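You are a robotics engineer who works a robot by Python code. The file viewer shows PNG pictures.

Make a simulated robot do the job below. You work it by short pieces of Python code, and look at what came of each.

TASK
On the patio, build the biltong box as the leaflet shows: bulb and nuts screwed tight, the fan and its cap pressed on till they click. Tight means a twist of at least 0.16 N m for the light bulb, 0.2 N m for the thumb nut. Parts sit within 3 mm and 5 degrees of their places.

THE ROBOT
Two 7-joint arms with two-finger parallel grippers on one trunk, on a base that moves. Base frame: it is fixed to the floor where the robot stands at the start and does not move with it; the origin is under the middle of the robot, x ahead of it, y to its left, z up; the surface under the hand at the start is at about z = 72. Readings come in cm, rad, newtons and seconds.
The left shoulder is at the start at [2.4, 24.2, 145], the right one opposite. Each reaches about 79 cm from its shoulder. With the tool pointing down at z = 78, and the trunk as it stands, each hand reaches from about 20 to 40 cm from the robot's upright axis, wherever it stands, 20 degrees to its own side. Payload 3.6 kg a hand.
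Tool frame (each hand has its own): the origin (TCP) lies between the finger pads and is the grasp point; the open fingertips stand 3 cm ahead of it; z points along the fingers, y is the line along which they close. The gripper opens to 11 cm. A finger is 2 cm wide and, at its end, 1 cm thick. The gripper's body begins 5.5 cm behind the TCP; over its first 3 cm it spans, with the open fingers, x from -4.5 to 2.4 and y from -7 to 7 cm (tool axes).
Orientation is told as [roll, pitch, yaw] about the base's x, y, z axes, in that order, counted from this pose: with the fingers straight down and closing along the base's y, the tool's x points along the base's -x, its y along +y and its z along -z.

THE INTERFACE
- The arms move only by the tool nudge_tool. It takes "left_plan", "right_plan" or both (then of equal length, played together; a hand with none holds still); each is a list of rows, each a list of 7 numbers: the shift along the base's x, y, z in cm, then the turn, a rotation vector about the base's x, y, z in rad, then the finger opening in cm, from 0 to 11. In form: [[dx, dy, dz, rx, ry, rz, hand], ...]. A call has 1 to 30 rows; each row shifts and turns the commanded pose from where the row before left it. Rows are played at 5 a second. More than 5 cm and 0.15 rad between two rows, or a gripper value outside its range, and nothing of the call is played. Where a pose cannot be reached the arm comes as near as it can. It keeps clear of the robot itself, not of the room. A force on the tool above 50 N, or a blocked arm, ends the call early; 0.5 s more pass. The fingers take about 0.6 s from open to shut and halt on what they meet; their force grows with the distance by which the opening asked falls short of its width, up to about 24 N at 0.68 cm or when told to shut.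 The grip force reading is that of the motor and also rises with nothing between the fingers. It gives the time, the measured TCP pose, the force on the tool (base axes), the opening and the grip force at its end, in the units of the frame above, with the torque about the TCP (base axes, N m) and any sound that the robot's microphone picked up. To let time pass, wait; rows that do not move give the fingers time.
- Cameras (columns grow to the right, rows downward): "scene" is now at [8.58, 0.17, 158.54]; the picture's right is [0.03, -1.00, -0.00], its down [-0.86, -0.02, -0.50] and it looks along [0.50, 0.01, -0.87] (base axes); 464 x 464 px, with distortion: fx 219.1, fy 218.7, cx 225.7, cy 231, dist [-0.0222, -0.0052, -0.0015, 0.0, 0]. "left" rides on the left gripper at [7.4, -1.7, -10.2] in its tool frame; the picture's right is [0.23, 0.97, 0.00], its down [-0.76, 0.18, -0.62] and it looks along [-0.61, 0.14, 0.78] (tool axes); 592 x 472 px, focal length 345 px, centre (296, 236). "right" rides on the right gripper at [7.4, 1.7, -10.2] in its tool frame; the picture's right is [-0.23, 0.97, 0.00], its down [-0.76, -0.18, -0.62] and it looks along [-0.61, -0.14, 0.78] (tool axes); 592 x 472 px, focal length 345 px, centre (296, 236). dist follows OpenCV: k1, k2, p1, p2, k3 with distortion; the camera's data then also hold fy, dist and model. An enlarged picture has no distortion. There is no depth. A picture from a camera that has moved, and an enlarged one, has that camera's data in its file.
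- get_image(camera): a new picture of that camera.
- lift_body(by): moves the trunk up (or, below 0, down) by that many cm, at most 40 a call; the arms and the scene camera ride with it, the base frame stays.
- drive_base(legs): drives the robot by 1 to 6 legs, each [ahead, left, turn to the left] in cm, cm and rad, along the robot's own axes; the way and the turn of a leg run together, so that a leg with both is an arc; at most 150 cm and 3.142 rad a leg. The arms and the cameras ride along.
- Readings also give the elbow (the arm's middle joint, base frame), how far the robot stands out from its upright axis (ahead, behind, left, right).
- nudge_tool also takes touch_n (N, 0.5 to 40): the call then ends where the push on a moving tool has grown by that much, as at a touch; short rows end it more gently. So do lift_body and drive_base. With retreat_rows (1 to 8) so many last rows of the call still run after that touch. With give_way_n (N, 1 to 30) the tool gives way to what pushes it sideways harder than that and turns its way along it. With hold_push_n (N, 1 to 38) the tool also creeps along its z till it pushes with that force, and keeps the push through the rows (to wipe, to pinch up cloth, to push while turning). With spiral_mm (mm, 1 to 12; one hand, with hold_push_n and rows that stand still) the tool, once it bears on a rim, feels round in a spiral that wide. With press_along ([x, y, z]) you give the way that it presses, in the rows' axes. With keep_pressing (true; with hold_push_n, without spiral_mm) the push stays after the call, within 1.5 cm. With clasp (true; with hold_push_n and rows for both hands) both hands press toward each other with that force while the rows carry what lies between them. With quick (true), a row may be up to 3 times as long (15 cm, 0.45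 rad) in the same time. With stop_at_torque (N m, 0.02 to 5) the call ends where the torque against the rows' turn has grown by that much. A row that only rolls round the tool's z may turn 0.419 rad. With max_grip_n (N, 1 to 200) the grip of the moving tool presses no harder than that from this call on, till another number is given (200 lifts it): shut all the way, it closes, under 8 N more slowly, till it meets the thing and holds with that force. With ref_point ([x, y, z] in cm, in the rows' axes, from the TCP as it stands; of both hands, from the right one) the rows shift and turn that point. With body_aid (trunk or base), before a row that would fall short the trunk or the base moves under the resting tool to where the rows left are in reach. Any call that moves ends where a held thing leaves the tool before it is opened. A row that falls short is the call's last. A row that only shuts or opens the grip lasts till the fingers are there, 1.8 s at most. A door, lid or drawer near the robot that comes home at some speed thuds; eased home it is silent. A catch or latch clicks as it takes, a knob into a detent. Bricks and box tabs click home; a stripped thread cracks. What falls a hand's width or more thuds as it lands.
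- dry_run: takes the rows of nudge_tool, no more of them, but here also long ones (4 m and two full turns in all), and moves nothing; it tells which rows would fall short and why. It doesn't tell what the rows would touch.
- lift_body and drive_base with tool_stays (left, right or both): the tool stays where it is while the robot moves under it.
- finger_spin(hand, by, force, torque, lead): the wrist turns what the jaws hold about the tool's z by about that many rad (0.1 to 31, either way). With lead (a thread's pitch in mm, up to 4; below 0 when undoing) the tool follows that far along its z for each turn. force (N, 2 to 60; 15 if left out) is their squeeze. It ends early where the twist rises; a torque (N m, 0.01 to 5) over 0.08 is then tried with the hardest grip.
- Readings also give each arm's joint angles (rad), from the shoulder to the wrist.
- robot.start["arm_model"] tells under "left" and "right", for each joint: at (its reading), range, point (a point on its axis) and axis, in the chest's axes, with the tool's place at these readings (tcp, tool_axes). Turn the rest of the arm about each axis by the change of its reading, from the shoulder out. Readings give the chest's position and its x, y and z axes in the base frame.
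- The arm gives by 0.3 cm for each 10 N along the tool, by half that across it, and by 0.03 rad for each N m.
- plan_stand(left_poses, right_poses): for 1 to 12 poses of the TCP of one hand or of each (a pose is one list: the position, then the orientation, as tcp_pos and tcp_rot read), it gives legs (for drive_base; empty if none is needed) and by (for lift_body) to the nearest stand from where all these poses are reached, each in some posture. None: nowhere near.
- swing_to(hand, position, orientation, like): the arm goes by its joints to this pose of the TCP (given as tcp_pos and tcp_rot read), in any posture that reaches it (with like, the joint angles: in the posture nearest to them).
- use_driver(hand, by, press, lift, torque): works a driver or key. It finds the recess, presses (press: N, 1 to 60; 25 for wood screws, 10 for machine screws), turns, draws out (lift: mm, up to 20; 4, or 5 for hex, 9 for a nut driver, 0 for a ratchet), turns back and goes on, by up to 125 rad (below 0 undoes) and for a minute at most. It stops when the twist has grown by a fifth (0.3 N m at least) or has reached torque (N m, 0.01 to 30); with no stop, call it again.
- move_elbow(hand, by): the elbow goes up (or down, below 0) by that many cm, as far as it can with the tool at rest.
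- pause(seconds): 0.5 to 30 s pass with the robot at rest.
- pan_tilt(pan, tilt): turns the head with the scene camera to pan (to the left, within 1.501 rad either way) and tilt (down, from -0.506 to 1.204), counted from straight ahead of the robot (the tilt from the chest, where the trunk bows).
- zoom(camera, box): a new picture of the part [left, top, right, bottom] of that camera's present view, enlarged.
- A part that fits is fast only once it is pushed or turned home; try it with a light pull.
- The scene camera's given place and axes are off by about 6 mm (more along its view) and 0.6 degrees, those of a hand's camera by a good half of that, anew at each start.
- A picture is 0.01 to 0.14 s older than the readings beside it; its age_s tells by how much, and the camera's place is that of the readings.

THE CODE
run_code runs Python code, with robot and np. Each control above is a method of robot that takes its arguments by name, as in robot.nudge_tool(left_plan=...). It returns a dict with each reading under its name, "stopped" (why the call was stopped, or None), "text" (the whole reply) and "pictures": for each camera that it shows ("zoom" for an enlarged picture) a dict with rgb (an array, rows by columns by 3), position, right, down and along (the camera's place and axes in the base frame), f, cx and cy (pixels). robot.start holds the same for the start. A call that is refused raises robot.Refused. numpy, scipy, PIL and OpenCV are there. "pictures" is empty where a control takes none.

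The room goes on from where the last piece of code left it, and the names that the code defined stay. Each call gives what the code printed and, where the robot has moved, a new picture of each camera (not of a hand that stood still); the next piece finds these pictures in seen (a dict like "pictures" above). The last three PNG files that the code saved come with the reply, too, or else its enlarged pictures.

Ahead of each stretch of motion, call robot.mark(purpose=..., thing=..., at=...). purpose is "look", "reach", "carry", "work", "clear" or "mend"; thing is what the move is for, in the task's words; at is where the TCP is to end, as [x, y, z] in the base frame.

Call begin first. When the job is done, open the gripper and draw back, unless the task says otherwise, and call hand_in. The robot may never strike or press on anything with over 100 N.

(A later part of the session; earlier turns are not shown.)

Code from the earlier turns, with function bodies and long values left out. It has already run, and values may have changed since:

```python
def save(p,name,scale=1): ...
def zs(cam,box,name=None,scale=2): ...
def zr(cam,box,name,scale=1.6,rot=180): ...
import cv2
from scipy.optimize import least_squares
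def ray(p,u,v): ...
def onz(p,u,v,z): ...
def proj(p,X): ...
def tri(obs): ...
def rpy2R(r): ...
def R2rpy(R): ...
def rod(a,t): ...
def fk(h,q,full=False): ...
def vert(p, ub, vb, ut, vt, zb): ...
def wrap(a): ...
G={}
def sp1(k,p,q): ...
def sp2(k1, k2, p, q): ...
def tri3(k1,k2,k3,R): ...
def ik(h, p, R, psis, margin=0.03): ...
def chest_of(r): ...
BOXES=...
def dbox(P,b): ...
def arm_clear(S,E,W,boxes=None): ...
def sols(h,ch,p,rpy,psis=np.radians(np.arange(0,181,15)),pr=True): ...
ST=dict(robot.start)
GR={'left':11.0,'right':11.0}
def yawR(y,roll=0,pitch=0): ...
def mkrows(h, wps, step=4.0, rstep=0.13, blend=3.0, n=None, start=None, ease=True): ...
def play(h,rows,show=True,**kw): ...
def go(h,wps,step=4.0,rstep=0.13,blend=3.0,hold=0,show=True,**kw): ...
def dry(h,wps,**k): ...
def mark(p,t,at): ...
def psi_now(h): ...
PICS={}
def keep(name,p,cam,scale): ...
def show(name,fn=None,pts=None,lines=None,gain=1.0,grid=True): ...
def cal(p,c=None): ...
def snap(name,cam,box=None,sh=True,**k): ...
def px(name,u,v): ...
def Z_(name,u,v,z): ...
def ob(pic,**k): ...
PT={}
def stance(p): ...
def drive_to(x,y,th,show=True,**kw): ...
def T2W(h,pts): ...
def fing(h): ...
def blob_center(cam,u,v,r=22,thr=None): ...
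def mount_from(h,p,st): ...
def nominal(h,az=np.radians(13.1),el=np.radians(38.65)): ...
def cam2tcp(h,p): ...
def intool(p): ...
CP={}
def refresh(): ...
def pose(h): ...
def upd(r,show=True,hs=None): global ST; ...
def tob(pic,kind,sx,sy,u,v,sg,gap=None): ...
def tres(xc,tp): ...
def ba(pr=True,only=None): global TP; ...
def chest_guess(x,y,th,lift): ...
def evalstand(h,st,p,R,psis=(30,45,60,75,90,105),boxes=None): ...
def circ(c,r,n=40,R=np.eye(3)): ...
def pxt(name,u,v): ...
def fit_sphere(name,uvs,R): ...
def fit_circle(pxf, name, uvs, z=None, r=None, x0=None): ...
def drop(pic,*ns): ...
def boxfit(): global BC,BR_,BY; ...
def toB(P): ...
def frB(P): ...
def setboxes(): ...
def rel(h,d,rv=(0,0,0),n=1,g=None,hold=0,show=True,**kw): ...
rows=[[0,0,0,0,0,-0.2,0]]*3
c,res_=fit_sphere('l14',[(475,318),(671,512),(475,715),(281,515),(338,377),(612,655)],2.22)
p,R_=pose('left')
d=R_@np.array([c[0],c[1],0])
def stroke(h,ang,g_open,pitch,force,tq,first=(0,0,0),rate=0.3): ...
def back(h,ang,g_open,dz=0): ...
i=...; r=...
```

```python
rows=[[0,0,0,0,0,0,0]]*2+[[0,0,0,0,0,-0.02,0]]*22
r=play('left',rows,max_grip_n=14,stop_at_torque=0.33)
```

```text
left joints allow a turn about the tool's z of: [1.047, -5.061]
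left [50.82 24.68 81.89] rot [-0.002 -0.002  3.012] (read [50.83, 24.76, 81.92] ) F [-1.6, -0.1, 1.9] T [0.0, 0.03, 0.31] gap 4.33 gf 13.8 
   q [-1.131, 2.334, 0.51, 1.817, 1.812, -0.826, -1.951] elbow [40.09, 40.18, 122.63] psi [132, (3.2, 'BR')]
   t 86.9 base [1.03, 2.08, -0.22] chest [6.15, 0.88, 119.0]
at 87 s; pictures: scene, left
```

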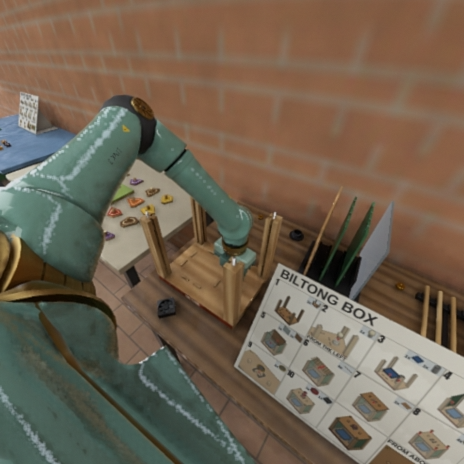

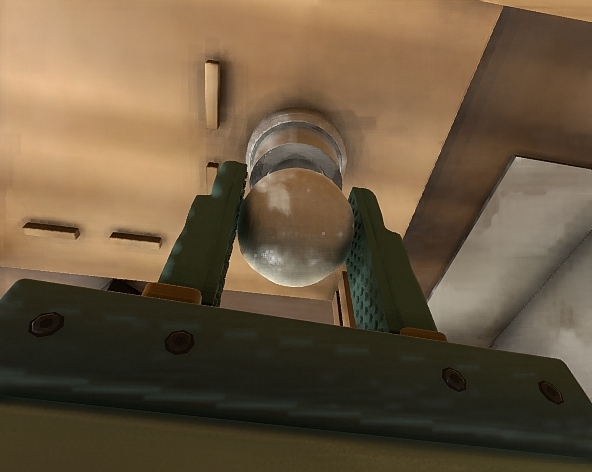

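```python
snap('r16','right',None)
ZT=72.5
print('tray rim',[np.round(Z_('r9',*uv,ZT+1.6),2) for uv in [(152,312),(700,118),(777,532),(294,674)]])
print('tray foot',[np.round(Z_('r9',*uv,ZT),2) for uv in [(160,268),(665,88)]])
print('legs',onz(cal(PICS['r16']),249,54,0),onz(cal(PICS['r16']),211,88,0),'table corner',onz(cal(PICS['r16']),140,155,ZT),onz(cal(PICS['r16']),500,2,ZT))
print('table FL',Z_('s1',131,890,ZT),'BL',Z_('s9',590,165,ZT))
for st in [(8,20,0.35,-25),(6,22,0.6,-25),(8,20,0.0,-25),(3,25,0.6,-22)]:
    evalstand('right',st,[44.6,36.4,78],1.53,psis=(45,60,75,90,105,120))
```

```text
tray rim [array([ 33.86, -54.69,  74.1 ]), array([ 34.64, -41.48,  74.1 ]), array([ 47.31, -42.26,  74.1 ]), array([ 46.45, -55.62,  74.1 ])]
tray foot [array([ 33.68, -54.29,  72.5 ]), array([ 34.46, -41.79,  72.5 ])]
legs [ 24.843 -70.629   0.   ] [ 27.954 -86.381   0.   ] table corner [ 20.441 -75.192  72.5  ] [ 23.299 -31.321  72.5  ]
table FL [28.79  52.586 72.5  ] BL [94.874 48.391 72.5  ]
(8, 20, 0.35, -25) S [ 23.  -0. 120.] d 48.5
     (45, (-6.0, 'leaf1'), [(1.3, -2.1, 0.7)])
     (60, (-6.0, 'leaf1'), [(1.4, -1.9, 0.7)])
     (75, (-3.9, 'leaf1'), [(1.5, -1.7, 0.8), (-2.7, 1.7, 2.8)])
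     (90, (-0.4, 'leaf1'), [(1.6, -1.5, 0.8)])
     (105, (1.9, 'FR'), [(1.7, -1.3, 0.7)])
     (120, (2.4, 'FL'), [(1.8, -1.1, 0.7)])
(6, 22, 0.6, -25) S [ 25.   6. 120.] d 42.7
     (45, (-6.0, 'leaf1'), [(1.4, -2.2, 0.8)])
     (60, (-6.0, 'leaf1'), [(1.4, -2.0, 0.9)])
     (75, (-3.1, 'leaf1'), [(1.5, -1.8, 0.9), (-2.7, 1.8, 2.9)])
     (90, (1.2, 'leaf1'), [(1.5, -1.5, 0.9)])
     (105, (2.4, 'FL'), [(1.6, -1.3, 0.9), (-2.3, 1.3, -2.9)])
     (120, (2.4, 'FL'), [(1.6, -1.0, 0.9), (-2.1, 1.0, -2.8)])
(8, 20, 0.0, -25) S [ 15.  -4. 120.] d 55.2
     (45, (-3.7, 'FR'), [(1.2, -1.9, 0.3)])
     (60, (-5.0, 'FR'), [(1.4, -1.8, 0.4)])
     (75, (-4.0, 'FR'), [(1.5, -1.7, 0.4), (-2.6, 1.7, 2.6)])
     (90, (-2.6, 'FR'), [(1.7, -1.5, 0.4), (-2.3, 1.5, 2.7)])
     (105, None)
     (120, None)
(3, 25, 0.6, -22) S [ 22.   9. 123.] d 44.5
     (45, (-6.0, 'leaf1'), [(1.3, -2.0, 0.6)])
     (60, (-5.7, 'leaf1'), [(1.3, -1.9, 0.7)])
     (75, (-2.3, 'leaf1'), [(1.4, -1.7, 0.7), (-2.7, 1.7, 2.8)])
     (90, (0.7, 'FR'), [(1.5, -1.4, 0.7)])
     (105, (2.4, 'FL'), [(1.5, -1.2, 0.7)])
     (120, (2.4, 'FL'), [(1.6, -1.0, 0.8), (-2.1, 1.0, -2.9)])
at 87 s; pictures: r16.png
```

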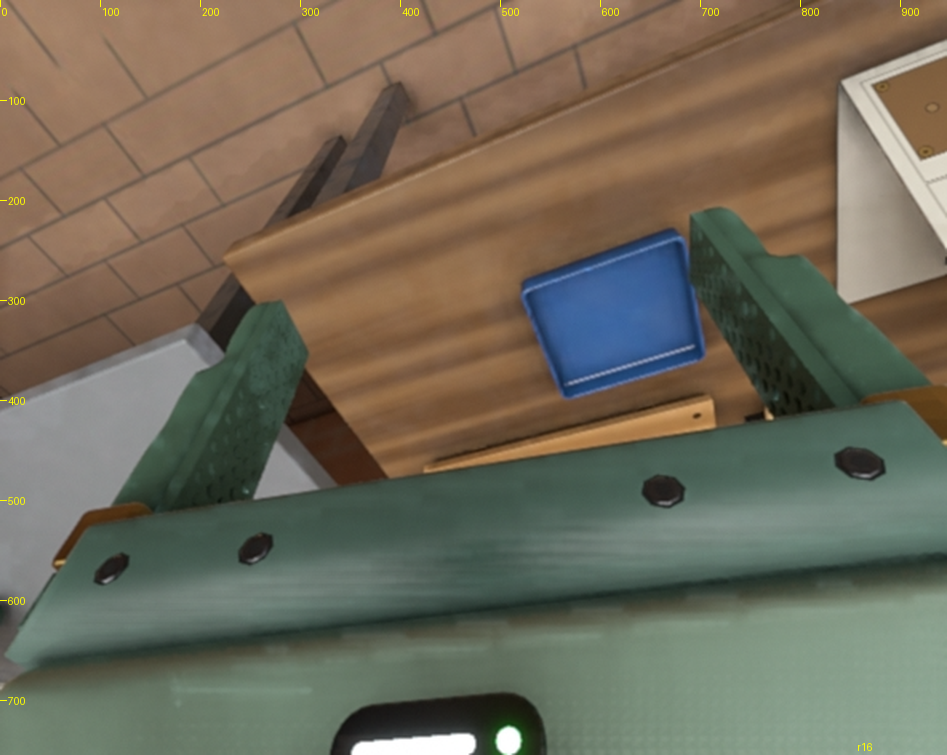

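```python
BOXES['leaf1']=([42,-31,72],[47.5,12.5,100]); BOXES['leaf2']=([36,-30,72],[42,13,92]); BOXES['leaf3']=([29,-30,72],[36,14,83])
for st in [(8,22,0.8,-12),(8,22,0.8,-8),(4,32,0.8,-12),(0,45,0.4,-15),(0,55,0.2,-18)]:
    evalstand('right',st,[44.6,36.4,78],1.53,psis=(30,45,60,75,90,105))
evalstand('right',(1,2,-0.22,-26),[34.3,-48,76],1.5)
```

```text
(8, 22, 0.8, -12) S [ 28.   8. 133.] d 48.5
     (30, (-4.2, 'FR'), [(0.9, -1.7, 0.4)])
     (45, (-3.1, 'FR'), [(1.0, -1.6, 0.5)])
     (60, (-0.7, 'FR'), [(1.1, -1.5, 0.6)])
     (75, (1.8, 'FR'), [(1.2, -1.4, 0.7)])
     (90, (2.4, 'FL'), [(1.2, -1.2, 0.8)])
     (105, (2.4, 'FL'), [(1.3, -1.0, 0.9), (-2.4, 1.0, -2.8)])
(8, 22, 0.8, -8) S [ 28.   8. 137.] d 52.0
     (30, (-2.0, 'FR'), [(0.8, -1.5, 0.3)])
     (45, (-1.2, 'FR'), [(0.9, -1.5, 0.4)])
     (60, (0.4, 'FR'), [(1.0, -1.4, 0.5)])
     (75, (2.4, 'FL'), [(1.1, -1.2, 0.6)])
     (90, (2.4, 'FL'), [(1.2, -1.1, 0.7)])
     (105, (2.4, 'FL'), [(1.3, -0.9, 0.7), (-2.3, 0.9, -2.9)])
(4, 32, 0.8, -12) S [ 24.  18. 133.] d 45.2
     (30, (-2.1, 'FR'), [(0.8, -1.7, 0.1)])
     (45, (-3.0, 'FR'), [(0.9, -1.6, 0.3)])
     (60, (-1.9, 'FR'), [(1.0, -1.5, 0.4)])
     (75, (0.2, 'FR'), [(1.1, -1.4, 0.5)])
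     (90, (2.4, 'FL'), [(1.1, -1.2, 0.6)])
     (105, (2.4, 'FL'), [(1.1, -1.0, 0.7), (-2.6, 1.0, -3.0)])
(0, 45, 0.4, -15) S [ 14.  25. 130.] d 46.7
     (30, (2.4, 'FL'), [(1.0, -1.9, -0.2)])
     (45, (1.4, 'FR'), [(1.1, -1.7, -0.1)])
     (60, (-0.4, 'FR'), [(1.2, -1.6, 0.0)])
     (75, (-0.5, 'FR'), [(1.2, -1.4, 0.1), (-2.7, 1.4, 2.4)])
     (90, (1.2, 'FR'), [(1.3, -1.3, 0.2), (-2.5, 1.3, 2.6)])
     (105, (2.4, 'FL'), [(1.3, -1.1, 0.2), (-2.4, 1.1, 2.8)])
(0, 55, 0.2, -18) S [ 10.  32. 127.] d 46.0
     (30, (2.4, 'FL'), [(1.0, -2.0, -0.4)])
     (45, (2.4, 'FL'), [(1.2, -1.9, -0.3)])
     (60, (2.4, 'FL'), [(1.2, -1.7, -0.2)])
     (75, (1.6, 'FR'), [(1.3, -1.5, -0.1), (-2.7, 1.5, 2.1)])
     (90, (1.7, 'FR'), [(1.4, -1.3, -0.1), (-2.5, 1.3, 2.3)])
     (105, (2.4, 'FL'), [(1.4, -1.1, -0.0), (-2.3, 1.1, 2.5)])
(1, 2, -0.22, -26) S [  3. -23. 119.] d 46.7
     (30, (12.8, 'leaf2'), [(1.3, -2.2, -1.0)])
     (45, (12.8, 'leaf2'), [(1.4, -2.0, -0.9)])
     (60, (12.8, 'leaf2'), [(1.5, -1.8, -0.9), (-2.8, 1.8, 1.1)])
     (75, (12.8, 'leaf2'), [(1.5, -1.6, -0.9), (-2.6, 1.6, 1.3)])
     (90, (12.8, 'leaf2'), [(1.6, -1.4, -0.9), (-2.3, 1.4, 1.5)])
     (105, (12.8, 'leaf2'), [(1.7, -1.2, -0.9), (-2.1, 1.2, 1.6)])
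at 87 s; pictures: none, as the robot has not moved
```

```python
def go2(L,R_,step=4.0,rstep=0.13,blend=3.0,**kw):
    n=max(len(mkrows('left',L,step,rstep,blend)[0]),len(mkrows('right',R_,step,rstep,blend)[0]))
    a=mkrows('left',L,step,rstep,blend,n=n)[0]; b=mkrows('right',R_,step,rstep,blend,n=n)[0]
    for i in range(0,n,30):
        r=robot.nudge_tool(left_plan=a[i:i+30],right_plan=b[i:i+30],**kw); GR['left']=a[min(i+29,n-1)][6]; GR['right']=b[min(i+29,n-1)][6]
        upd(r,i+30>=n or bool(r['stopped']))
        if r['stopped']: break
    return r
mark('clear','light bulb',[46,34,109])
play('left',[[0,0,0,0,0,0,6]]*2+[[0,0,1.5,0,0,0,6]]+[[0,0,3,0,0,0.1,6]],show=False,max_grip_n=200)
mark('reach','drip tray',[34.3,-48.1,76])
go2([([50.7,25.5,96],-2.4,6),([50,28,105],-1.8,6),([46,34,109],-1.5,8)],[([28,-49,98],0.7,5),([34.3,-48.1,84],1.51,3)])
snap('r17','right',None)
```

```text
left joints allow a turn about the tool's z of: [2.967, -3.84] | right joints allow a turn about the tool's z of: [4.538, -2.094]
left [ 45.95  33.89 109.02] rot [ 0.002 -0.002 -1.501] (read [46.05, 33.87, 108.99] ) F [-0.2, 0.4, -0.5] T [0.0, 0.01, 0.03] gap 8.07 gf 0.1 
   q [0.138, 2.286, -0.106, 2.086, 2.567, -1.358, -0.552] elbow [22.06, 46.52, 138.02] psi [124, (24.1, 'FL')]
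right [ 34.24 -48.19  83.96] rot [-0.    -0.003  1.514] (read [34.15, -47.97, 83.96] ) F [0.8, 0.1, 0.1] T [-0.02, -0.01, -0.03] gap 3.02 gf 0.1 
   q [-1.025, 2.065, 0.522, 1.766, 1.916, -0.997, -0.913] elbow [12.56, -52.8, 121.5] psi [123, (13.6, 'leaf1')]
   t 92.1 base [1.03, 2.08, -0.22] chest [6.43, 0.84, 118.21]
at 92 s; pictures: scene, right, left, r17.png
```

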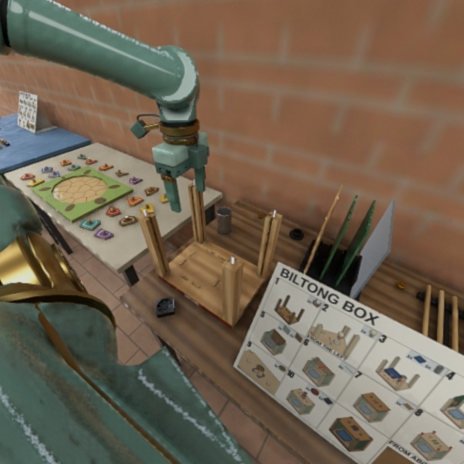

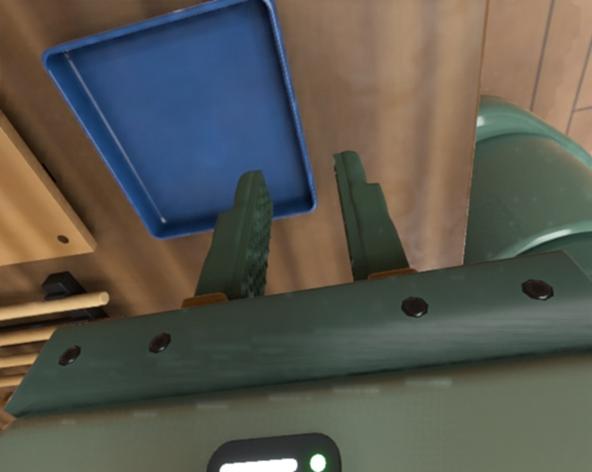

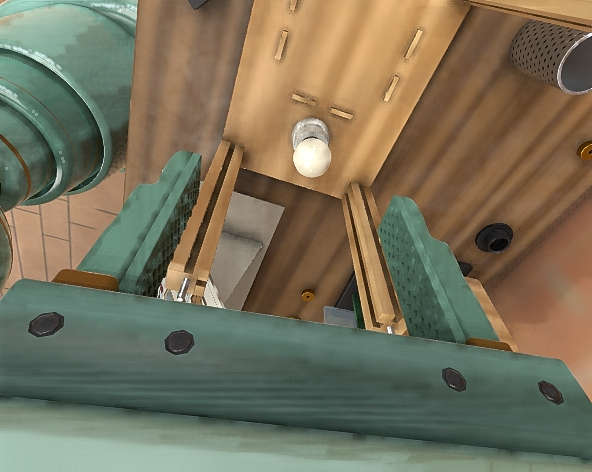

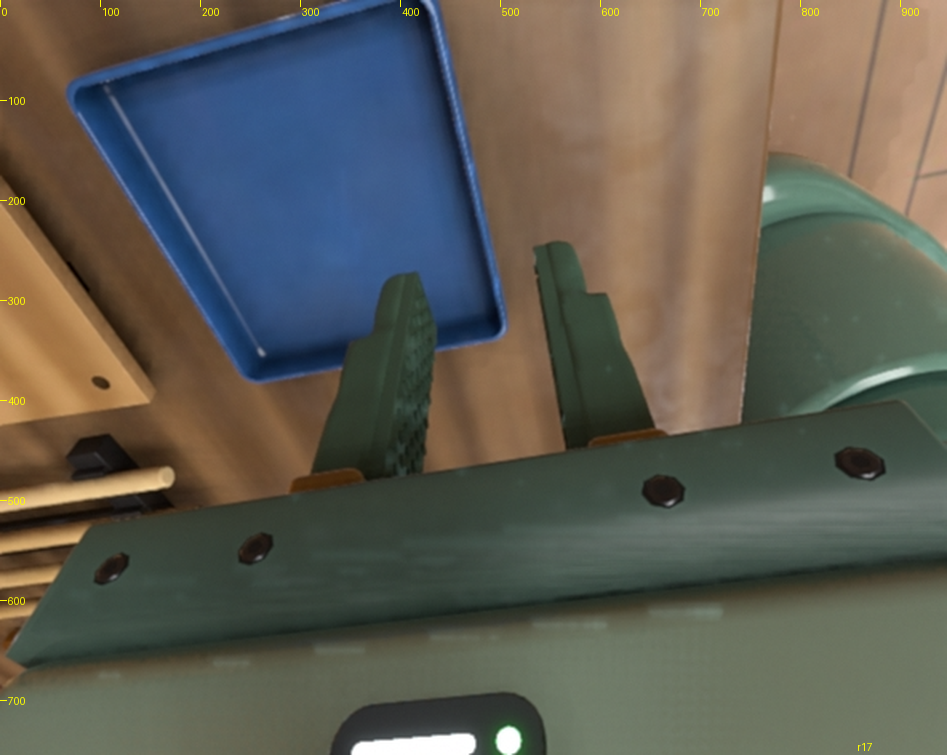

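```python
from scipy.spatial import ConvexHull
def sil_pts(mask,n=150):
    m=cv2.morphologyEx(mask.astype(np.uint8),cv2.MORPH_OPEN,np.ones((3,3),np.uint8))
    k,lab,st,_=cv2.connectedComponentsWithStats(m); i=1+np.argmax(st[1:,4])
    c=max(cv2.findContours((lab==i).astype(np.uint8),cv2.RETR_EXTERNAL,cv2.CHAIN_APPROX_NONE)[0],key=len)[:,0].astype(float)
    H=ConvexHull(c); d=(c@H.equations[:,:2].T+H.equations[:,2]).max(1)
    c=c[(d>-1.5)&(c[:,0]>2)&(c[:,1]>2)&(c[:,0]<m.shape[1]-3)&(c[:,1]<m.shape[0]-3)]
    return c[::max(1,len(c)//n)]
def hull_d(uv,c):
    H=ConvexHull(uv); return (c@H.equations[:,:2].T+H.equations[:,2]).max(1)+0.5
def fit_sil(data,model,x0,extra=None,tool=False):
    cams=[cal(intool(PICS[n]) if tool else PICS[n]) for n,c in data]
    def f(x):
        P=model(x); r=[hull_d(proj(pc,P),c) for pc,(n,c) in zip(cams,data)]
        if extra: r.append(np.atleast_1d(extra(x)))
        return np.concatenate(r)
    s=least_squares(f,x0,loss='soft_l1',diff_step=1e-4,x_scale='jac'); return s.x,np.sqrt(np.mean(s.fun**2))
def rrect(Lx,Ly,r,z,n=6):
    P=[]
    for k,(sx,sy) in enumerate([(1,1),(-1,1),(-1,-1),(1,-1)]):
        for t in np.linspace(0,np.pi/2,n)+k*np.pi/2: P.append([sx*(Lx/2-r)+r*np.cos(t),sy*(Ly/2-r)+r*np.sin(t),z])
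    return np.array(P+[P[0]])
def Rz(a): return rod(np.array([0,0,1.]),a)
def blue(n):
    a=PICS[n]['rgb'].astype(float); return a[...,2]-a[...,0]>12
def traym(x): return np.vstack([rrect(x[3],x[4],0.6,x[5]),rrect(x[3]-x[6],x[4]-x[6],0.6,ZT+0.2)])@Rz(x[2]).T+[x[0],x[1],0]
snap('r17b','right',[30,0,330,245],sh=False)
data=[(n,sil_pts(blue(n))) for n in ('r9','r17b')]
x,e=fit_sil(data,traym,[40.5,-48.5,-0.06,12.7,13.2,74.1,0.4]); print(x,e); TRAY=x
show('r17b',lines=[traym(x)[:25],traym(x)[25:]]); show('r9',lines=[traym(x)[:25],traym(x)[25:]])
snap('l17','left',[200,0,592,330],pts=[PT[k] for k in ('gFR','gBR','gBL','gRF','tFR','tBR','nutA','nutB')])
```

```text
[ 40.962 -48.514  -0.061  13.233  13.67   73.526  -0.165] 2.300331882577479
at 92 s; pictures: r17b.png, r9.png, l17.png
```

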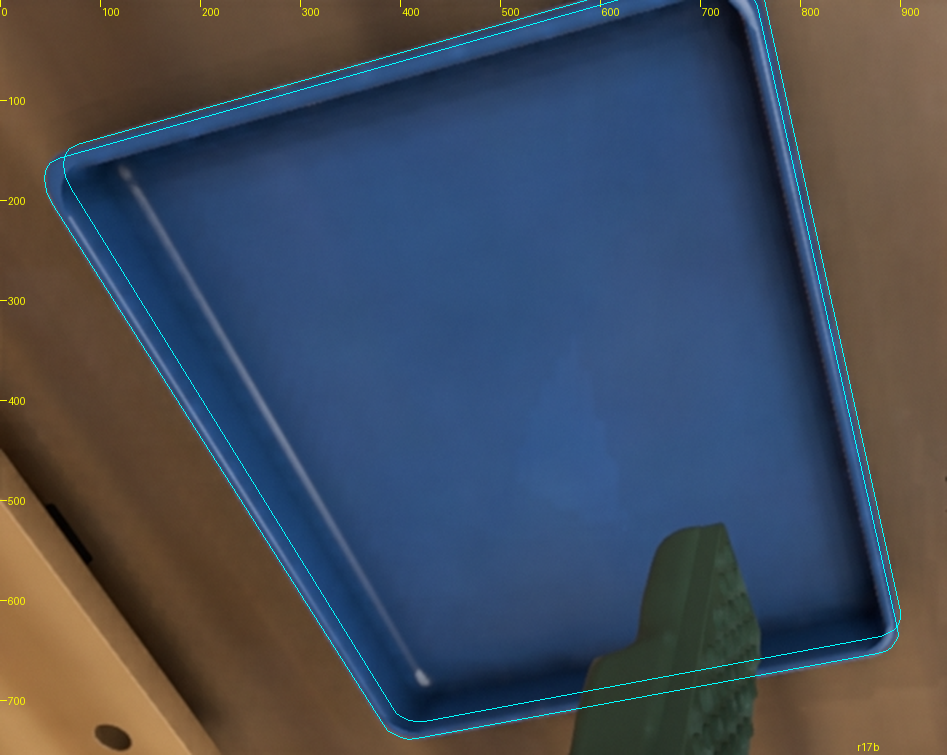

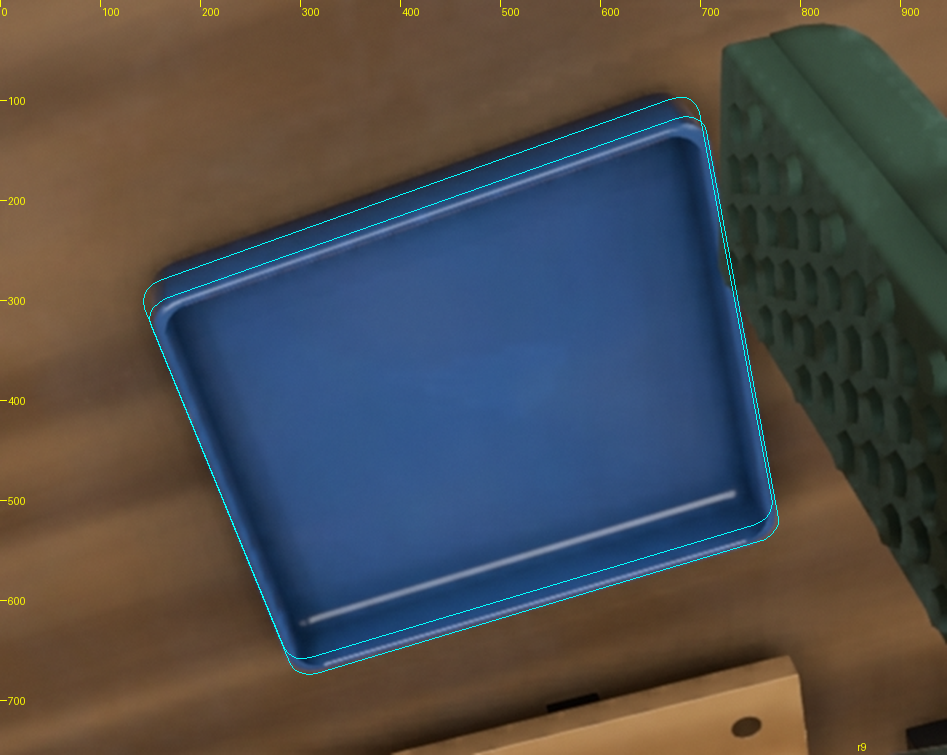

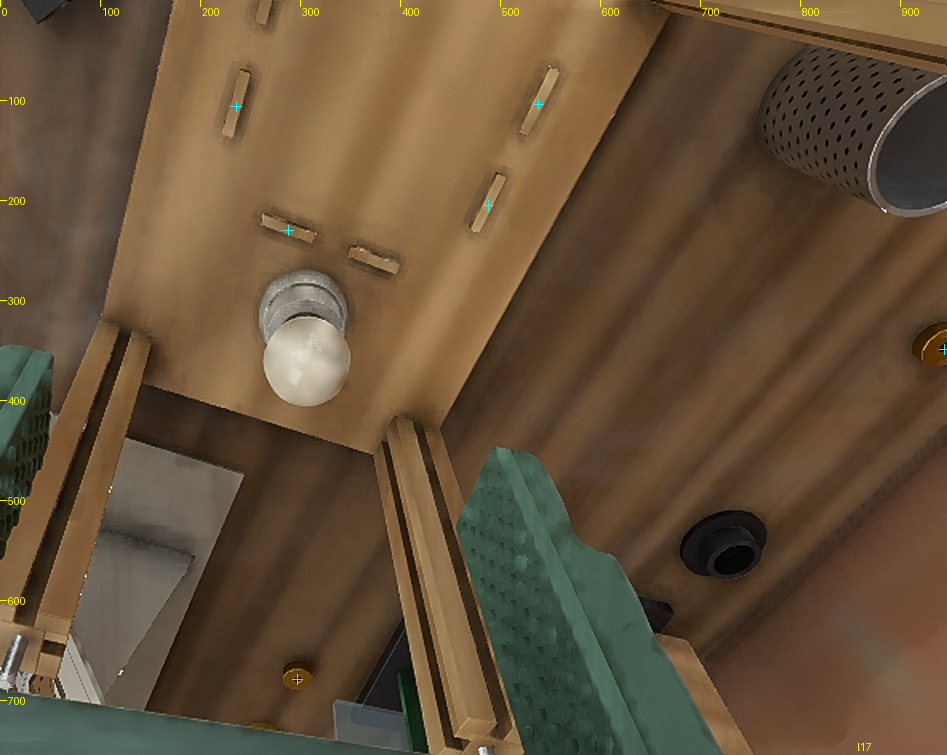

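```python
ob('r9',hFL=(746,727,2)); ob('r17b',hFL=(112,738,3)); ob('r0',hFL=(355,205.5,0.7))
ba(only='hFL')
def fit_rect(data,x0,pxf=px,z=None):
    rs=[(s,ray(*pxf(n,*uv))) for n,D in data for s,uvs in D.items() for uv in uvs]
    def f(x):
        zz=x[5] if z is None else z; r=[]
        for s,(o,d) in rs:
            P=Rz(x[2]).T@(o+d*(zz-o[2])/d[2]-[x[0],x[1],0])
            r.append({'F':P[0]+x[3]/2,'B':P[0]-x[3]/2,'L':P[1]-x[4]/2,'R':P[1]+x[4]/2}[s])
        return np.r_[r,1e-4*(x-x0)]
    s=least_squares(f,x0); return s.x,np.abs(s.fun).max()
x,e=fit_rect([('r9',dict(F=[(200,293),(650,139)],L=[(712,185),(765,480)],B=[(340,658),(730,544)],R=[(180,370),(278,620)])),
 ('r17b',dict(F=[(762,50),(885,590)],R=[(130,143),(620,10)],B=[(82,230),(372,688)],L=[(450,725),(850,650)]))],np.array([40.5,-48.5,-0.06,12.7,13.2,74.1])); print(x,e); TRAY=x
print('front wall',np.array([x[0],x[1],0])+Rz(x[2])@[-x[3]/2,0,0])
```

```text
outlier l0 bFR [-2.6 -0.5]
rms 0.49 n 145 tool rms 0.28 nuis rms 0.34 TP [ 2.302 -6.391  2.519  4.591  0.978  0.059  2.964]
scene [ 0.09 -0.05 -0.08 10.8   6.23 -0.18] +- [0.09 0.11 0.13 1.38 1.36 1.38]
left [ 0.02 -0.37  0.19  9.65 -1.63 -1.71] +- [0.02 0.06 0.11 1.37 1.03 0.63]
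right [-0.21  0.03 -0.29 -6.81 -2.24 -1.99] +- [0.02 0.06 0.11 2.15 1.45 0.72]
hFL [ 54.   -44.59  74.26] [0.29 0.12 0.31]
[ 40.852 -48.548  -0.065  12.731  13.236  73.717] 0.10785035973851453
front wall [ 34.5   -48.134   0.   ]
at 92 s; pictures: none, as the robot has not moved
```

```python
go('right',[([34.47,-48.13,76.7],1.506,2.2)],step=3,show=False)
r=play('right',[[0,0,-0.25,0,0,0,2.2]]*7+[[0,0,0.12,0,0,0,2.2]],touch_n=2.5,retreat_rows=1)
```

```text
right joints allow a turn about the tool's z of: [4.363, 0.0]
right [ 34.57 -48.1   75.43] rot [-0.007  0.013  1.503] (read [34.46, -48.07, 75.44] ) F [-0.2, -0.9, 0.0] T [-0.02, -0.02, 0.0] gap 2.2 gf 0.0 
   q [-1.171, 2.569, 0.044, 1.58, 2.454, -0.302, -1.456] elbow [24.88, -45.41, 121.83] psi [164, (12.4, 'leaf2')]
   t 96.1 base [1.03, 2.08, -0.22] chest [6.33, 0.96, 118.37]
at 96 s; pictures: scene, right
```

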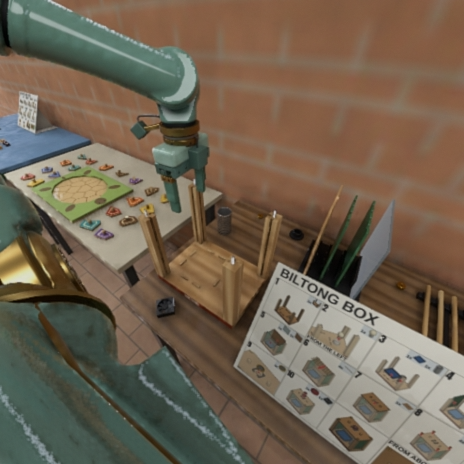

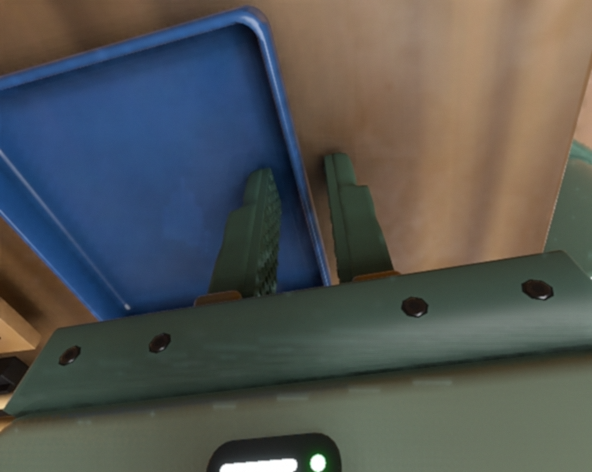

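```python
print(r['text'][-400:])
r=play('right',[[0,0,0.25,0,0,0,1.2],[0,0,0,0,0,0,0],[0,0,0,0,0,0,0]],max_grip_n=200)
PG=pose('right')
mark('carry','drip tray',[44.6,36.4,78])
go('right',[([34.5,-48.1,82],1.506,0)],step=2.5)
snap('r18','right',[0,0,400,330])
```

```text
.454, -0.302, -1.456]
right_elbow: [24.88, -45.41, 121.83]
right joints allow a turn about the tool's z of: [4.363, 0.0]
trunk travel left (down, up): [-29.4, 46.9]
robot x, y, heading: [1.03, 2.08, -0.22]
stands out: [49.5, 30.3, 55.5, 51.6]
chest position: [6.33, 0.96, 118.37]
chest axes: [[0.9643, -0.2171, -0.1515], [0.2196, 0.9756, 0.0], [0.1478, -0.0333, 0.9885]]
head pan, tilt: [0.801, 0.75]
right joints allow a turn about the tool's z of: [4.538, -1.745]
right [ 34.59 -48.14  75.47] rot [0.002 0.005 1.504] (read [34.57, -48.2, 75.49] ) F [0.7, 0.0, -0.2] T [0.0, 0.05, 0.02] gap 0.2 gf 24.9 
   q [-1.169, 2.555, 0.056, 1.573, 2.461, -0.328, -1.459] elbow [24.64, -45.55, 121.59] psi [163, (12.7, 'leaf2')]
   t 96.7 base [1.03, 2.08, -0.22] chest [6.34, 0.96, 118.37]
right joints allow a turn about the tool's z of: [4.538, -2.094]
right [ 34.27 -48.04  82.05] rot [-0.004  0.001  1.503] (read [34.33, -48.05, 82.07] ) F [-0.1, 0.0, -2.3] T [0.01, 0.03, 0.03] gap 0.2 gf 24.0 
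   q [-0.925, 2.407, 0.094, 1.735, 2.187, -0.532, -1.182] elbow [19.83, -48.27, 126.18] psi [150, (13.3, 'leaf1')]
   t 98.2 base [1.03, 2.08, -0.22] chest [6.31, 0.92, 118.13]
at 98 s; pictures: scene, right, r18.png
```

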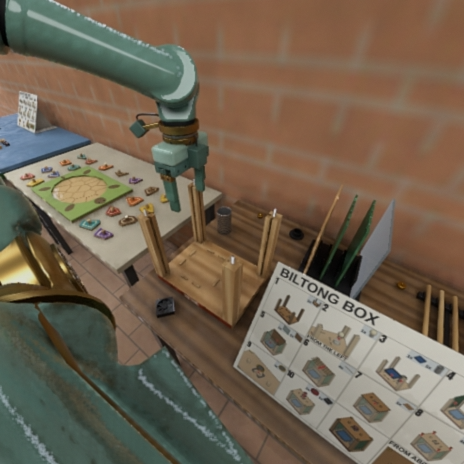

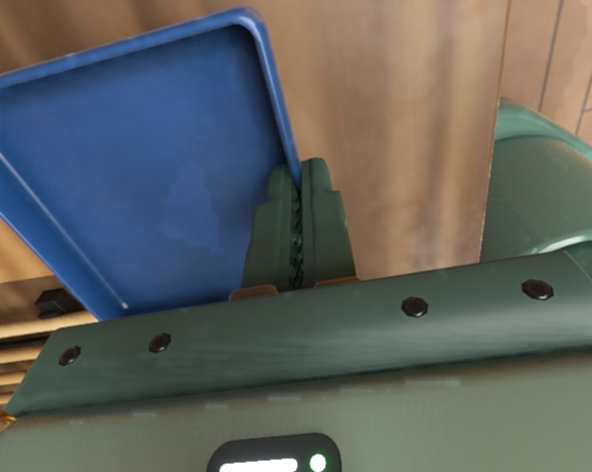

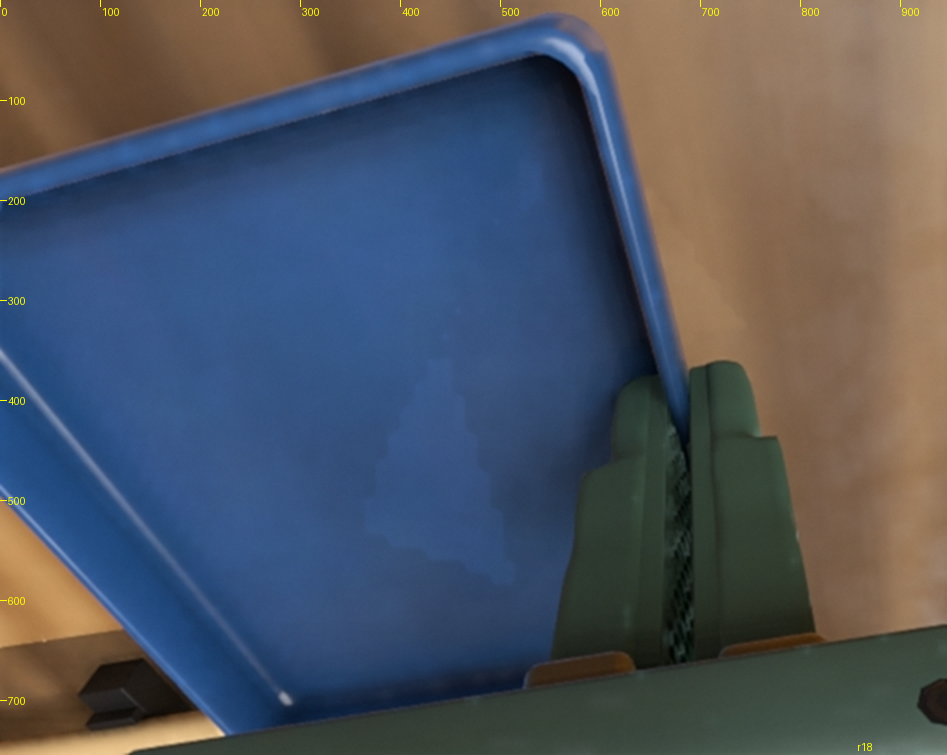

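```python
def branch(h,st,p,R,up=True,psis=np.arange(60,181,15),boxes=None):
    c,Rc=chest_guess(*st) if len(st)==4 else st; S=c+Rc@G[h]['S']; R=yawR(R) if np.isscalar(R) else R; p=np.array(p,float); W=p-19*R[:,2]; o=[]
    for ps,q,E,cl in sols(h,(c,Rc),p,R,psis=np.radians(psis),pr=False):
        if (q[1]>np.pi/2)==up and q[5]<0: o.append('%d:%s %s'%(round(np.degrees(ps)),np.round(q,1).tolist(),arm_clear(S,E,W,boxes)))
    print(st if len(st)==4 else '','S',np.round(S),'d %.0f'%np.linalg.norm(S-W)); print('   '+'\n   '.join(o))
TP_=frB([-6.27,3.97,77.8]); print(TP_)
for st in [(7,23,0.75,-27),(7,23,0.75,-22),(7,23,0.55,-27),(5,26,0.7,-25)]:
    branch('right',st,TP_,1.531)
branch('right',(7,23,0.75,-27),TP_+[0,0,30],1.531)
```

```text
[44.945 36.392 77.8  ]
(7, 23, 0.75, -27) S [ 29.  10. 118.] d 37
   
(7, 23, 0.75, -22) S [ 28.   9. 123.] d 41
   
(7, 23, 0.55, -27) S [ 26.   6. 118.] d 41
   
(5, 26, 0.7, -25) S [ 26.  12. 120.] d 39
   
(7, 23, 0.75, -27) S [ 29.  10. 118.] d 32
   105:[-1.0, 2.4, 1.4, 2.2, 2.5, -1.8, 1.2] (15.2, 'leaf1')
   120:[-0.7, 2.4, 1.1, 2.2, 2.5, -1.5, 1.0] (15.7, 'FR')
at 98 s; pictures: none, as the robot has not moved
```

```python
for st in [(7,23,0.75,-20),(7,23,0.75,-27)]:
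    branch('right',st,TP_,1.531,up=False,psis=np.arange(75,151,15)); branch('right',st,TP_+[0,0,30],1.531,up=False,psis=np.arange(60,151,15))
for st in [(5,25,1.1,-27),(3,30,1.0,-27),(0,45,0.6,-27),(0,55,0.3,-27)]:
    branch('right',st,TP_,1.531)
```

```text
(7, 23, 0.75, -20) S [ 27.   9. 125.] d 43
   75:[0.8, 0.6, -1.4, 1.8, 1.3, -1.6, 0.8] (-0.1, 'leaf1')
   90:[1.1, 0.6, -1.7, 1.8, 1.4, -1.4, 0.9] (2.5, 'FL')
   105:[1.3, 0.6, -2.0, 1.8, 1.4, -1.2, 1.0] (2.5, 'FL')
   120:[1.5, 0.5, -2.3, 1.8, 1.4, -1.0, 1.0] (2.5, 'FL')
(7, 23, 0.75, -20) S [ 27.   9. 125.] d 32
   75:[1.4, 0.7, -1.2, 2.2, 2.4, -2.4, 1.5] (13.3, 'BR')
   90:[1.7, 0.8, -1.5, 2.2, 2.3, -2.0, 1.3] (19.2, 'leaf1')
   105:[2.0, 0.8, -1.9, 2.2, 2.2, -1.6, 1.1] (21.6, 'leaf1')
   120:[2.3, 0.7, -2.2, 2.2, 2.2, -1.3, 0.9] (22.3, 'FL')
   135:[2.5, 0.5, -2.4, 2.2, 2.3, -1.1, 0.8] (22.3, 'FL')
(7, 23, 0.75, -27) S [ 29.  10. 118.] d 37
   75:[0.9, 0.7, -1.4, 2.0, 1.5, -1.8, 1.0] (-1.6, 'leaf1')
   90:[1.2, 0.7, -1.7, 2.0, 1.5, -1.6, 1.1] (-0.6, 'BR')
   105:[1.5, 0.7, -2.0, 2.0, 1.5, -1.3, 1.1] (2.2, 'BR')
   120:[1.7, 0.5, -2.3, 2.0, 1.5, -1.1, 1.1] (2.5, 'FL')
   135:[1.9, 0.4, -2.5, 2.0, 1.4, -0.8, 1.2] (2.5, 'FL')
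(7, 23, 0.75, -27) S [ 29.  10. 118.] d 32
   75:[1.6, 0.7, -1.1, 2.2, 2.8, -2.6, 1.8] (9.6, 'BR')
   90:[1.9, 0.8, -1.4, 2.2, 2.6, -2.1, 1.4] (13.4, 'leaf1')
   105:[2.2, 0.8, -1.8, 2.2, 2.5, -1.8, 1.2] (15.2, 'leaf1')
   120:[2.5, 0.7, -2.1, 2.2, 2.5, -1.5, 1.0] (15.7, 'FR')
   135:[2.7, 0.6, -2.4, 2.2, 2.5, -1.2, 0.7] (15.7, 'FR')
(5, 25, 1.1, -27) S [ 30.  21. 118.] d 30
   150:[-1.1, 2.4, 0.1, 2.3, 0.8, -0.7, 1.7] (2.5, 'FL')
(3, 30, 1.0, -27) S [ 27.  23. 118.] d 30
   150:[-1.1, 2.4, 0.1, 2.3, 0.8, -0.6, 1.5] (2.5, 'FL')
(0, 45, 0.6, -27) S [ 20.  29. 118.] d 34
   150:[-1.1, 2.4, 0.1, 2.2, 1.0, -0.5, 0.9] (2.5, 'FL')
(0, 55, 0.3, -27) S [ 14.  34. 118.] d 37
   150:[-1.1, 2.5, 0.2, 2.0, 1.4, -0.5, 0.3] (2.5, 'FL')
at 98 s; pictures: none, as the robot has not moved
```

```python
mark('carry','drip tray',TP_)
r=upd(robot.lift_body(by=7),False)
go('right',[([29,-46,110],1.2,0)])
def body2world(st0,st1,p,yaw):
    # pose wanted at stand st1 -> the same body-frame pose at stand st0
    v=Rz(st0[2]-st1[2])@(np.array(p,float)-[st1[0],st1[1],0])+[st0[0],st0[1],0]; return v,yaw+st0[2]-st1[2]
def preview(h,p,yaw,ps,up=False,neg=True):
    ch=chest_of(ST); c,Rc=ch
    S=[s for s in sols(h,ch,p,yawR(yaw) if np.isscalar(yaw) else yaw,psis=np.radians([ps]),pr=False) if (s[1][1]>np.pi/2)==up and (s[1][5]<0)==neg]
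    q1=S[0][1]; q0=np.array(ST[h+'_joint angles']); print('to',np.round(q1,2))
    for f in np.linspace(0,1,7):
        pp,R,P,A=fk(h,q0+f*(q1-q0),True); print('  ',np.round(c+Rc@pp),'tilt',round(np.degrees(np.arccos(-(Rc@R)[2,2]))),'elbow',np.round(c+Rc@P[3]))
    return q1
pS,yS=body2world(ST['robot x, y, heading'],(7,23,0.75),TP_+[0,0,35],1.531); print(pS,yS)
q1=preview('right',pS,yS,110)
```

```text
right joints allow a turn about the tool's z of: [4.014, -2.793]
right [ 28.96 -45.98 110.12] rot [-0.002 -0.003  1.2  ] (read [28.94, -46.0, 110.15] ) F [-0.3, -0.2, -1.0] T [0.02, 0.05, -0.02] gap 0.2 gf 24.0 
   q [-0.173, 2.162, 0.04, 2.035, 2.368, -1.295, -0.606] elbow [2.71, -49.53, 141.08] psi [123, (29.8, 'leaf1')]
   t 101.6 base [1.03, 2.08, -0.22] chest [4.45, 1.32, 125.11]
[ 33.527 -21.649 112.8  ] 0.5609999999999999
to [ 2.2   0.73 -1.93  2.17  2.39 -1.64  1.04]
   [ 29. -46. 110.] tilt 0 elbow [  3. -50. 141.]
   [ 26. -47. 109.] tilt 12 elbow [ -4. -52. 135.]
   [ 27. -43. 107.] tilt 25 elbow [ -5. -53. 128.]
   [ 30. -35. 107.] tilt 33 elbow [  0. -54. 122.]
   [ 33. -27. 109.] tilt 32 elbow [  8. -53. 122.]
   [ 33. -22. 111.] tilt 21 elbow [ 15. -51. 127.]
   [ 34. -22. 113.] tilt 0 elbow [ 18. -46. 137.]
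at 102 s; pictures: scene, right, left
```

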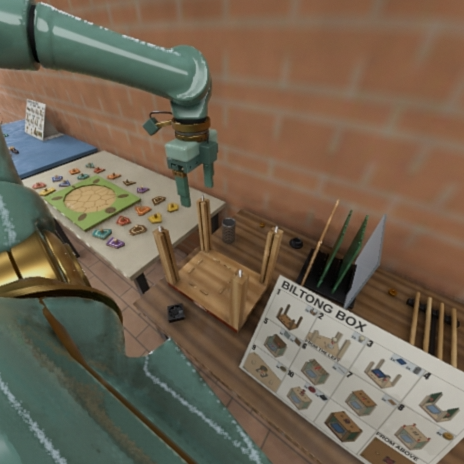

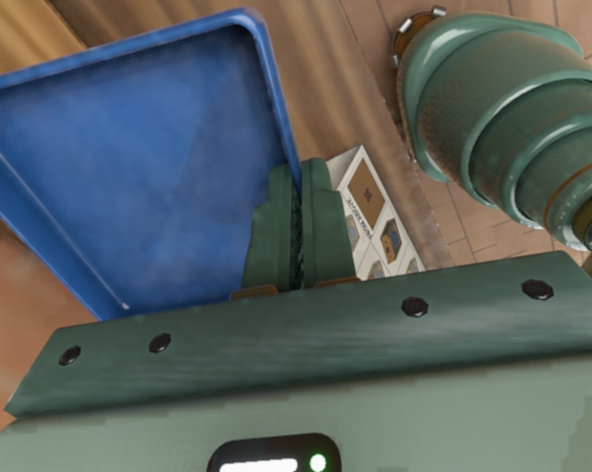

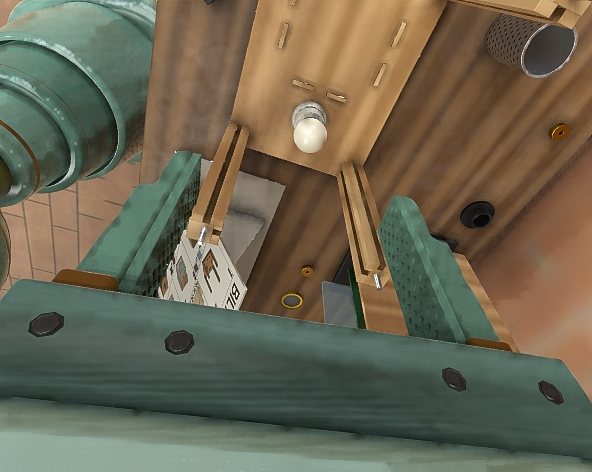

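```python
TRAY_T=(np.vstack([rrect(13,13.5,.6,73.8),rrect(13,13.5,.6,72.2)])@Rz(TRAY[2]).T+[TRAY[0],TRAY[1],0]-PG[0])@PG[1]
def preview(h,p,yaw,ps,up=False,neg=True,held=None,pr=True):
    ch=chest_of(ST); c,Rc=ch
    S=[s for s in sols(h,ch,p,yawR(yaw) if np.isscalar(yaw) else yaw,psis=np.radians([ps]),pr=False) if (s[1][1]>np.pi/2)==up and (s[1][5]<0)==neg]
    if not S: print('none'); return None
    q1=S[0][1]; q0=np.array(ST[h+'_joint angles']); print('to',np.round(q1,2))
    for f in np.linspace(0,1,9):
        pp,R,P,A=fk(h,q0+f*(q1-q0),True); H=(np.vstack([[0,0,3],[10.5,0,-11]]+([held] if held is not None else []))@R.T+pp)@Rc.T+c
        cl=min((round(float(dbox(H,b).min()),1),k) for k,b in BOXES.items())
        if pr: print('  ',np.round(c+Rc@pp),'tilt',round(np.degrees(np.arccos(np.clip(-(Rc@R)[2,2],-1,1)))),'elbow',np.round(c+Rc@P[3]),'low',H[:,2].min().round(0),cl)
    return q1
q1=preview('right',pS,yS,110,held=TRAY_T)
q1=preview('right',pS+[-3,-8,0],yS+0.2,110,held=TRAY_T)
snap('r19','right',[370,0,592,280],gain=1.3); snap('l19','left',[0,0,250,260],gain=1.3)
```

```text
to [ 2.2   0.73 -1.93  2.17  2.39 -1.64  1.04]
   [ 29. -46. 110.] tilt 0 elbow [  3. -50. 141.] low 107.0 (14.8, 'leaf1')
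   [ 26. -47. 109.] tilt 9 elbow [ -3. -51. 137.] low 105.0 (17.1, 'leaf1')
   [ 26. -45. 108.] tilt 18 elbow [ -5. -53. 131.] low 101.0 (15.5, 'leaf1')
   [ 28. -41. 107.] tilt 27 elbow [ -4. -54. 126.] low 98.0 (11.6, 'leaf1')
   [ 30. -35. 107.] tilt 33 elbow [  0. -54. 122.] low 97.0 (8.4, 'leaf1')
   [ 32. -29. 108.] tilt 33 elbow [  6. -53. 122.] low 98.0 (3.4, 'leaf1')
   [ 33. -24. 110.] tilt 28 elbow [ 12. -52. 124.] low 100.0 (3.7, 'leaf1')
   [ 33. -21. 111.] tilt 16 elbow [ 16. -50. 129.] low 104.0 (5.8, 'leaf1')
   [ 34. -22. 113.] tilt 0 elbow [ 18. -46. 137.] low 110.0 (9.6, 'leaf1')
to [ 2.45  0.97 -2.22  2.25  2.39 -1.6   0.6 ]
   [ 29. -46. 110.] tilt 0 elbow [  3. -50. 141.] low 107.0 (14.8, 'leaf1')
   [ 26. -48. 110.] tilt 7 elbow [ -3. -51. 138.] low 106.0 (17.9, 'leaf1')
   [ 25. -46. 108.] tilt 16 elbow [ -6. -52. 133.] low 102.0 (17.1, 'leaf1')
   [ 26. -42. 107.] tilt 24 elbow [ -6. -53. 128.] low 99.0 (13.8, 'leaf1')
   [ 28. -37. 107.] tilt 30 elbow [ -3. -54. 125.] low 98.0 (10.6, 'leaf1')
   [ 30. -33. 108.] tilt 30 elbow [  2. -54. 124.] low 99.0 (5.7, 'leaf1')
   [ 31. -29. 109.] tilt 25 elbow [  6. -53. 126.] low 101.0 (4.9, 'leaf1')
   [ 31. -28. 111.] tilt 14 elbow [ 10. -52. 131.] low 104.0 (6.5, 'leaf1')
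   [ 31. -30. 113.] tilt 0 elbow [ 10. -50. 137.] low 110.0 (10.0, 'leaf1')
at 102 s; pictures: r19.png, l19.png
```

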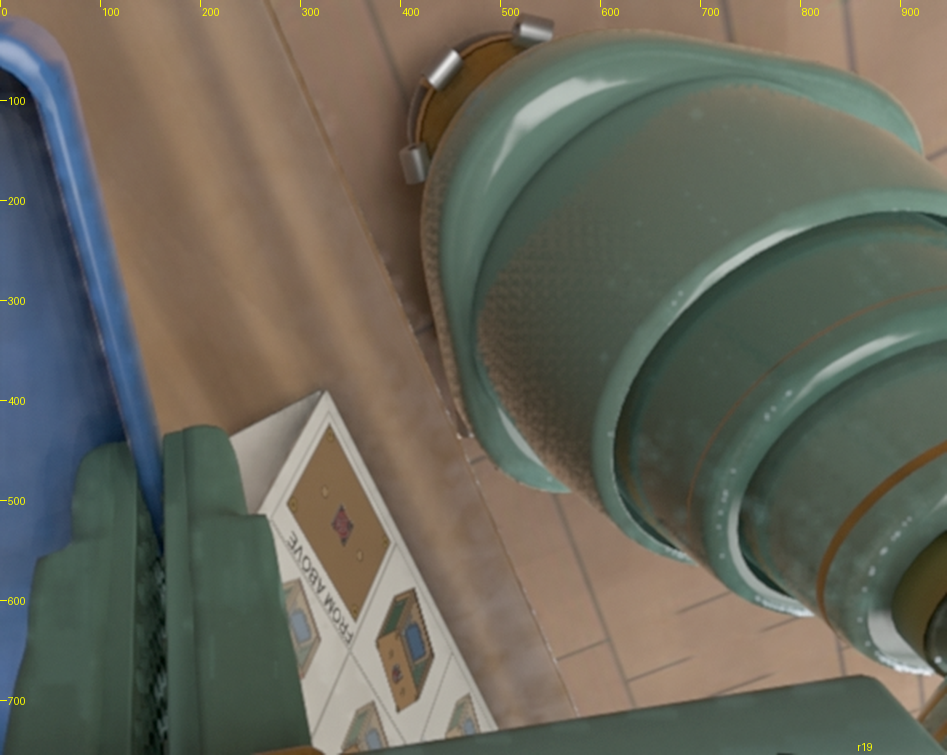

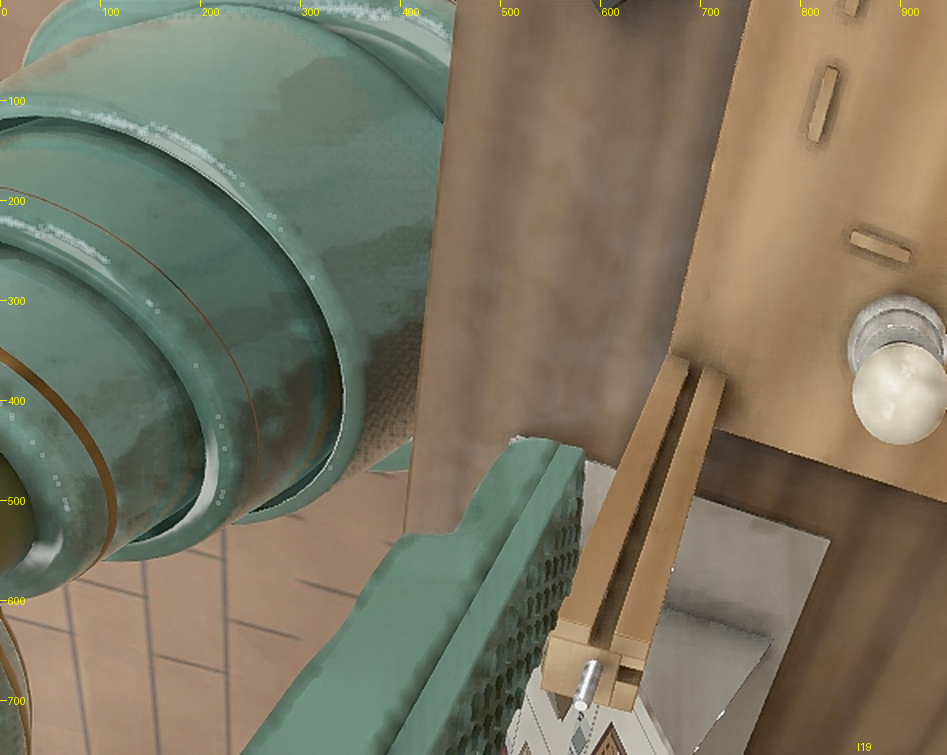

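```python
pS2=np.array([28.5,-33,116]); q1=preview('right',pS2,0.65,108,held=TRAY_T)
def swing(h,p,yaw,q):
    return upd(robot.swing_to(hand=h,position=[float(v) for v in p],orientation=[0,0,float(yaw)],like=[float(v) for v in q]),True,[h])
```

```text
to [ 2.7   1.05 -2.39  2.26  2.52 -1.68  0.61]
   [ 29. -46. 110.] tilt 0 elbow [  3. -50. 141.] low 107.0 (14.8, 'leaf1')
   [ 26. -48. 110.] tilt 7 elbow [ -4. -51. 138.] low 106.0 (18.4, 'leaf1')
   [ 24. -47. 109.] tilt 16 elbow [ -7. -52. 133.] low 103.0 (18.1, 'leaf1')
   [ 25. -43. 108.] tilt 25 elbow [ -7. -53. 128.] low 101.0 (15.2, 'leaf1')
   [ 27. -38. 108.] tilt 30 elbow [ -4. -54. 125.] low 99.0 (12.2, 'leaf1')
   [ 29. -34. 110.] tilt 30 elbow [  0. -54. 125.] low 100.0 (8.1, 'leaf1')
   [ 30. -31. 111.] tilt 24 elbow [  4. -54. 127.] low 103.0 (7.6, 'leaf1')
   [ 29. -31. 113.] tilt 13 elbow [  6. -53. 132.] low 107.0 (9.7, 'leaf1')
   [ 28. -33. 116.] tilt 0 elbow [  6. -50. 139.] low 113.0 (14.9, 'leaf1')
at 102 s; pictures: none, as the robot has not moved
```

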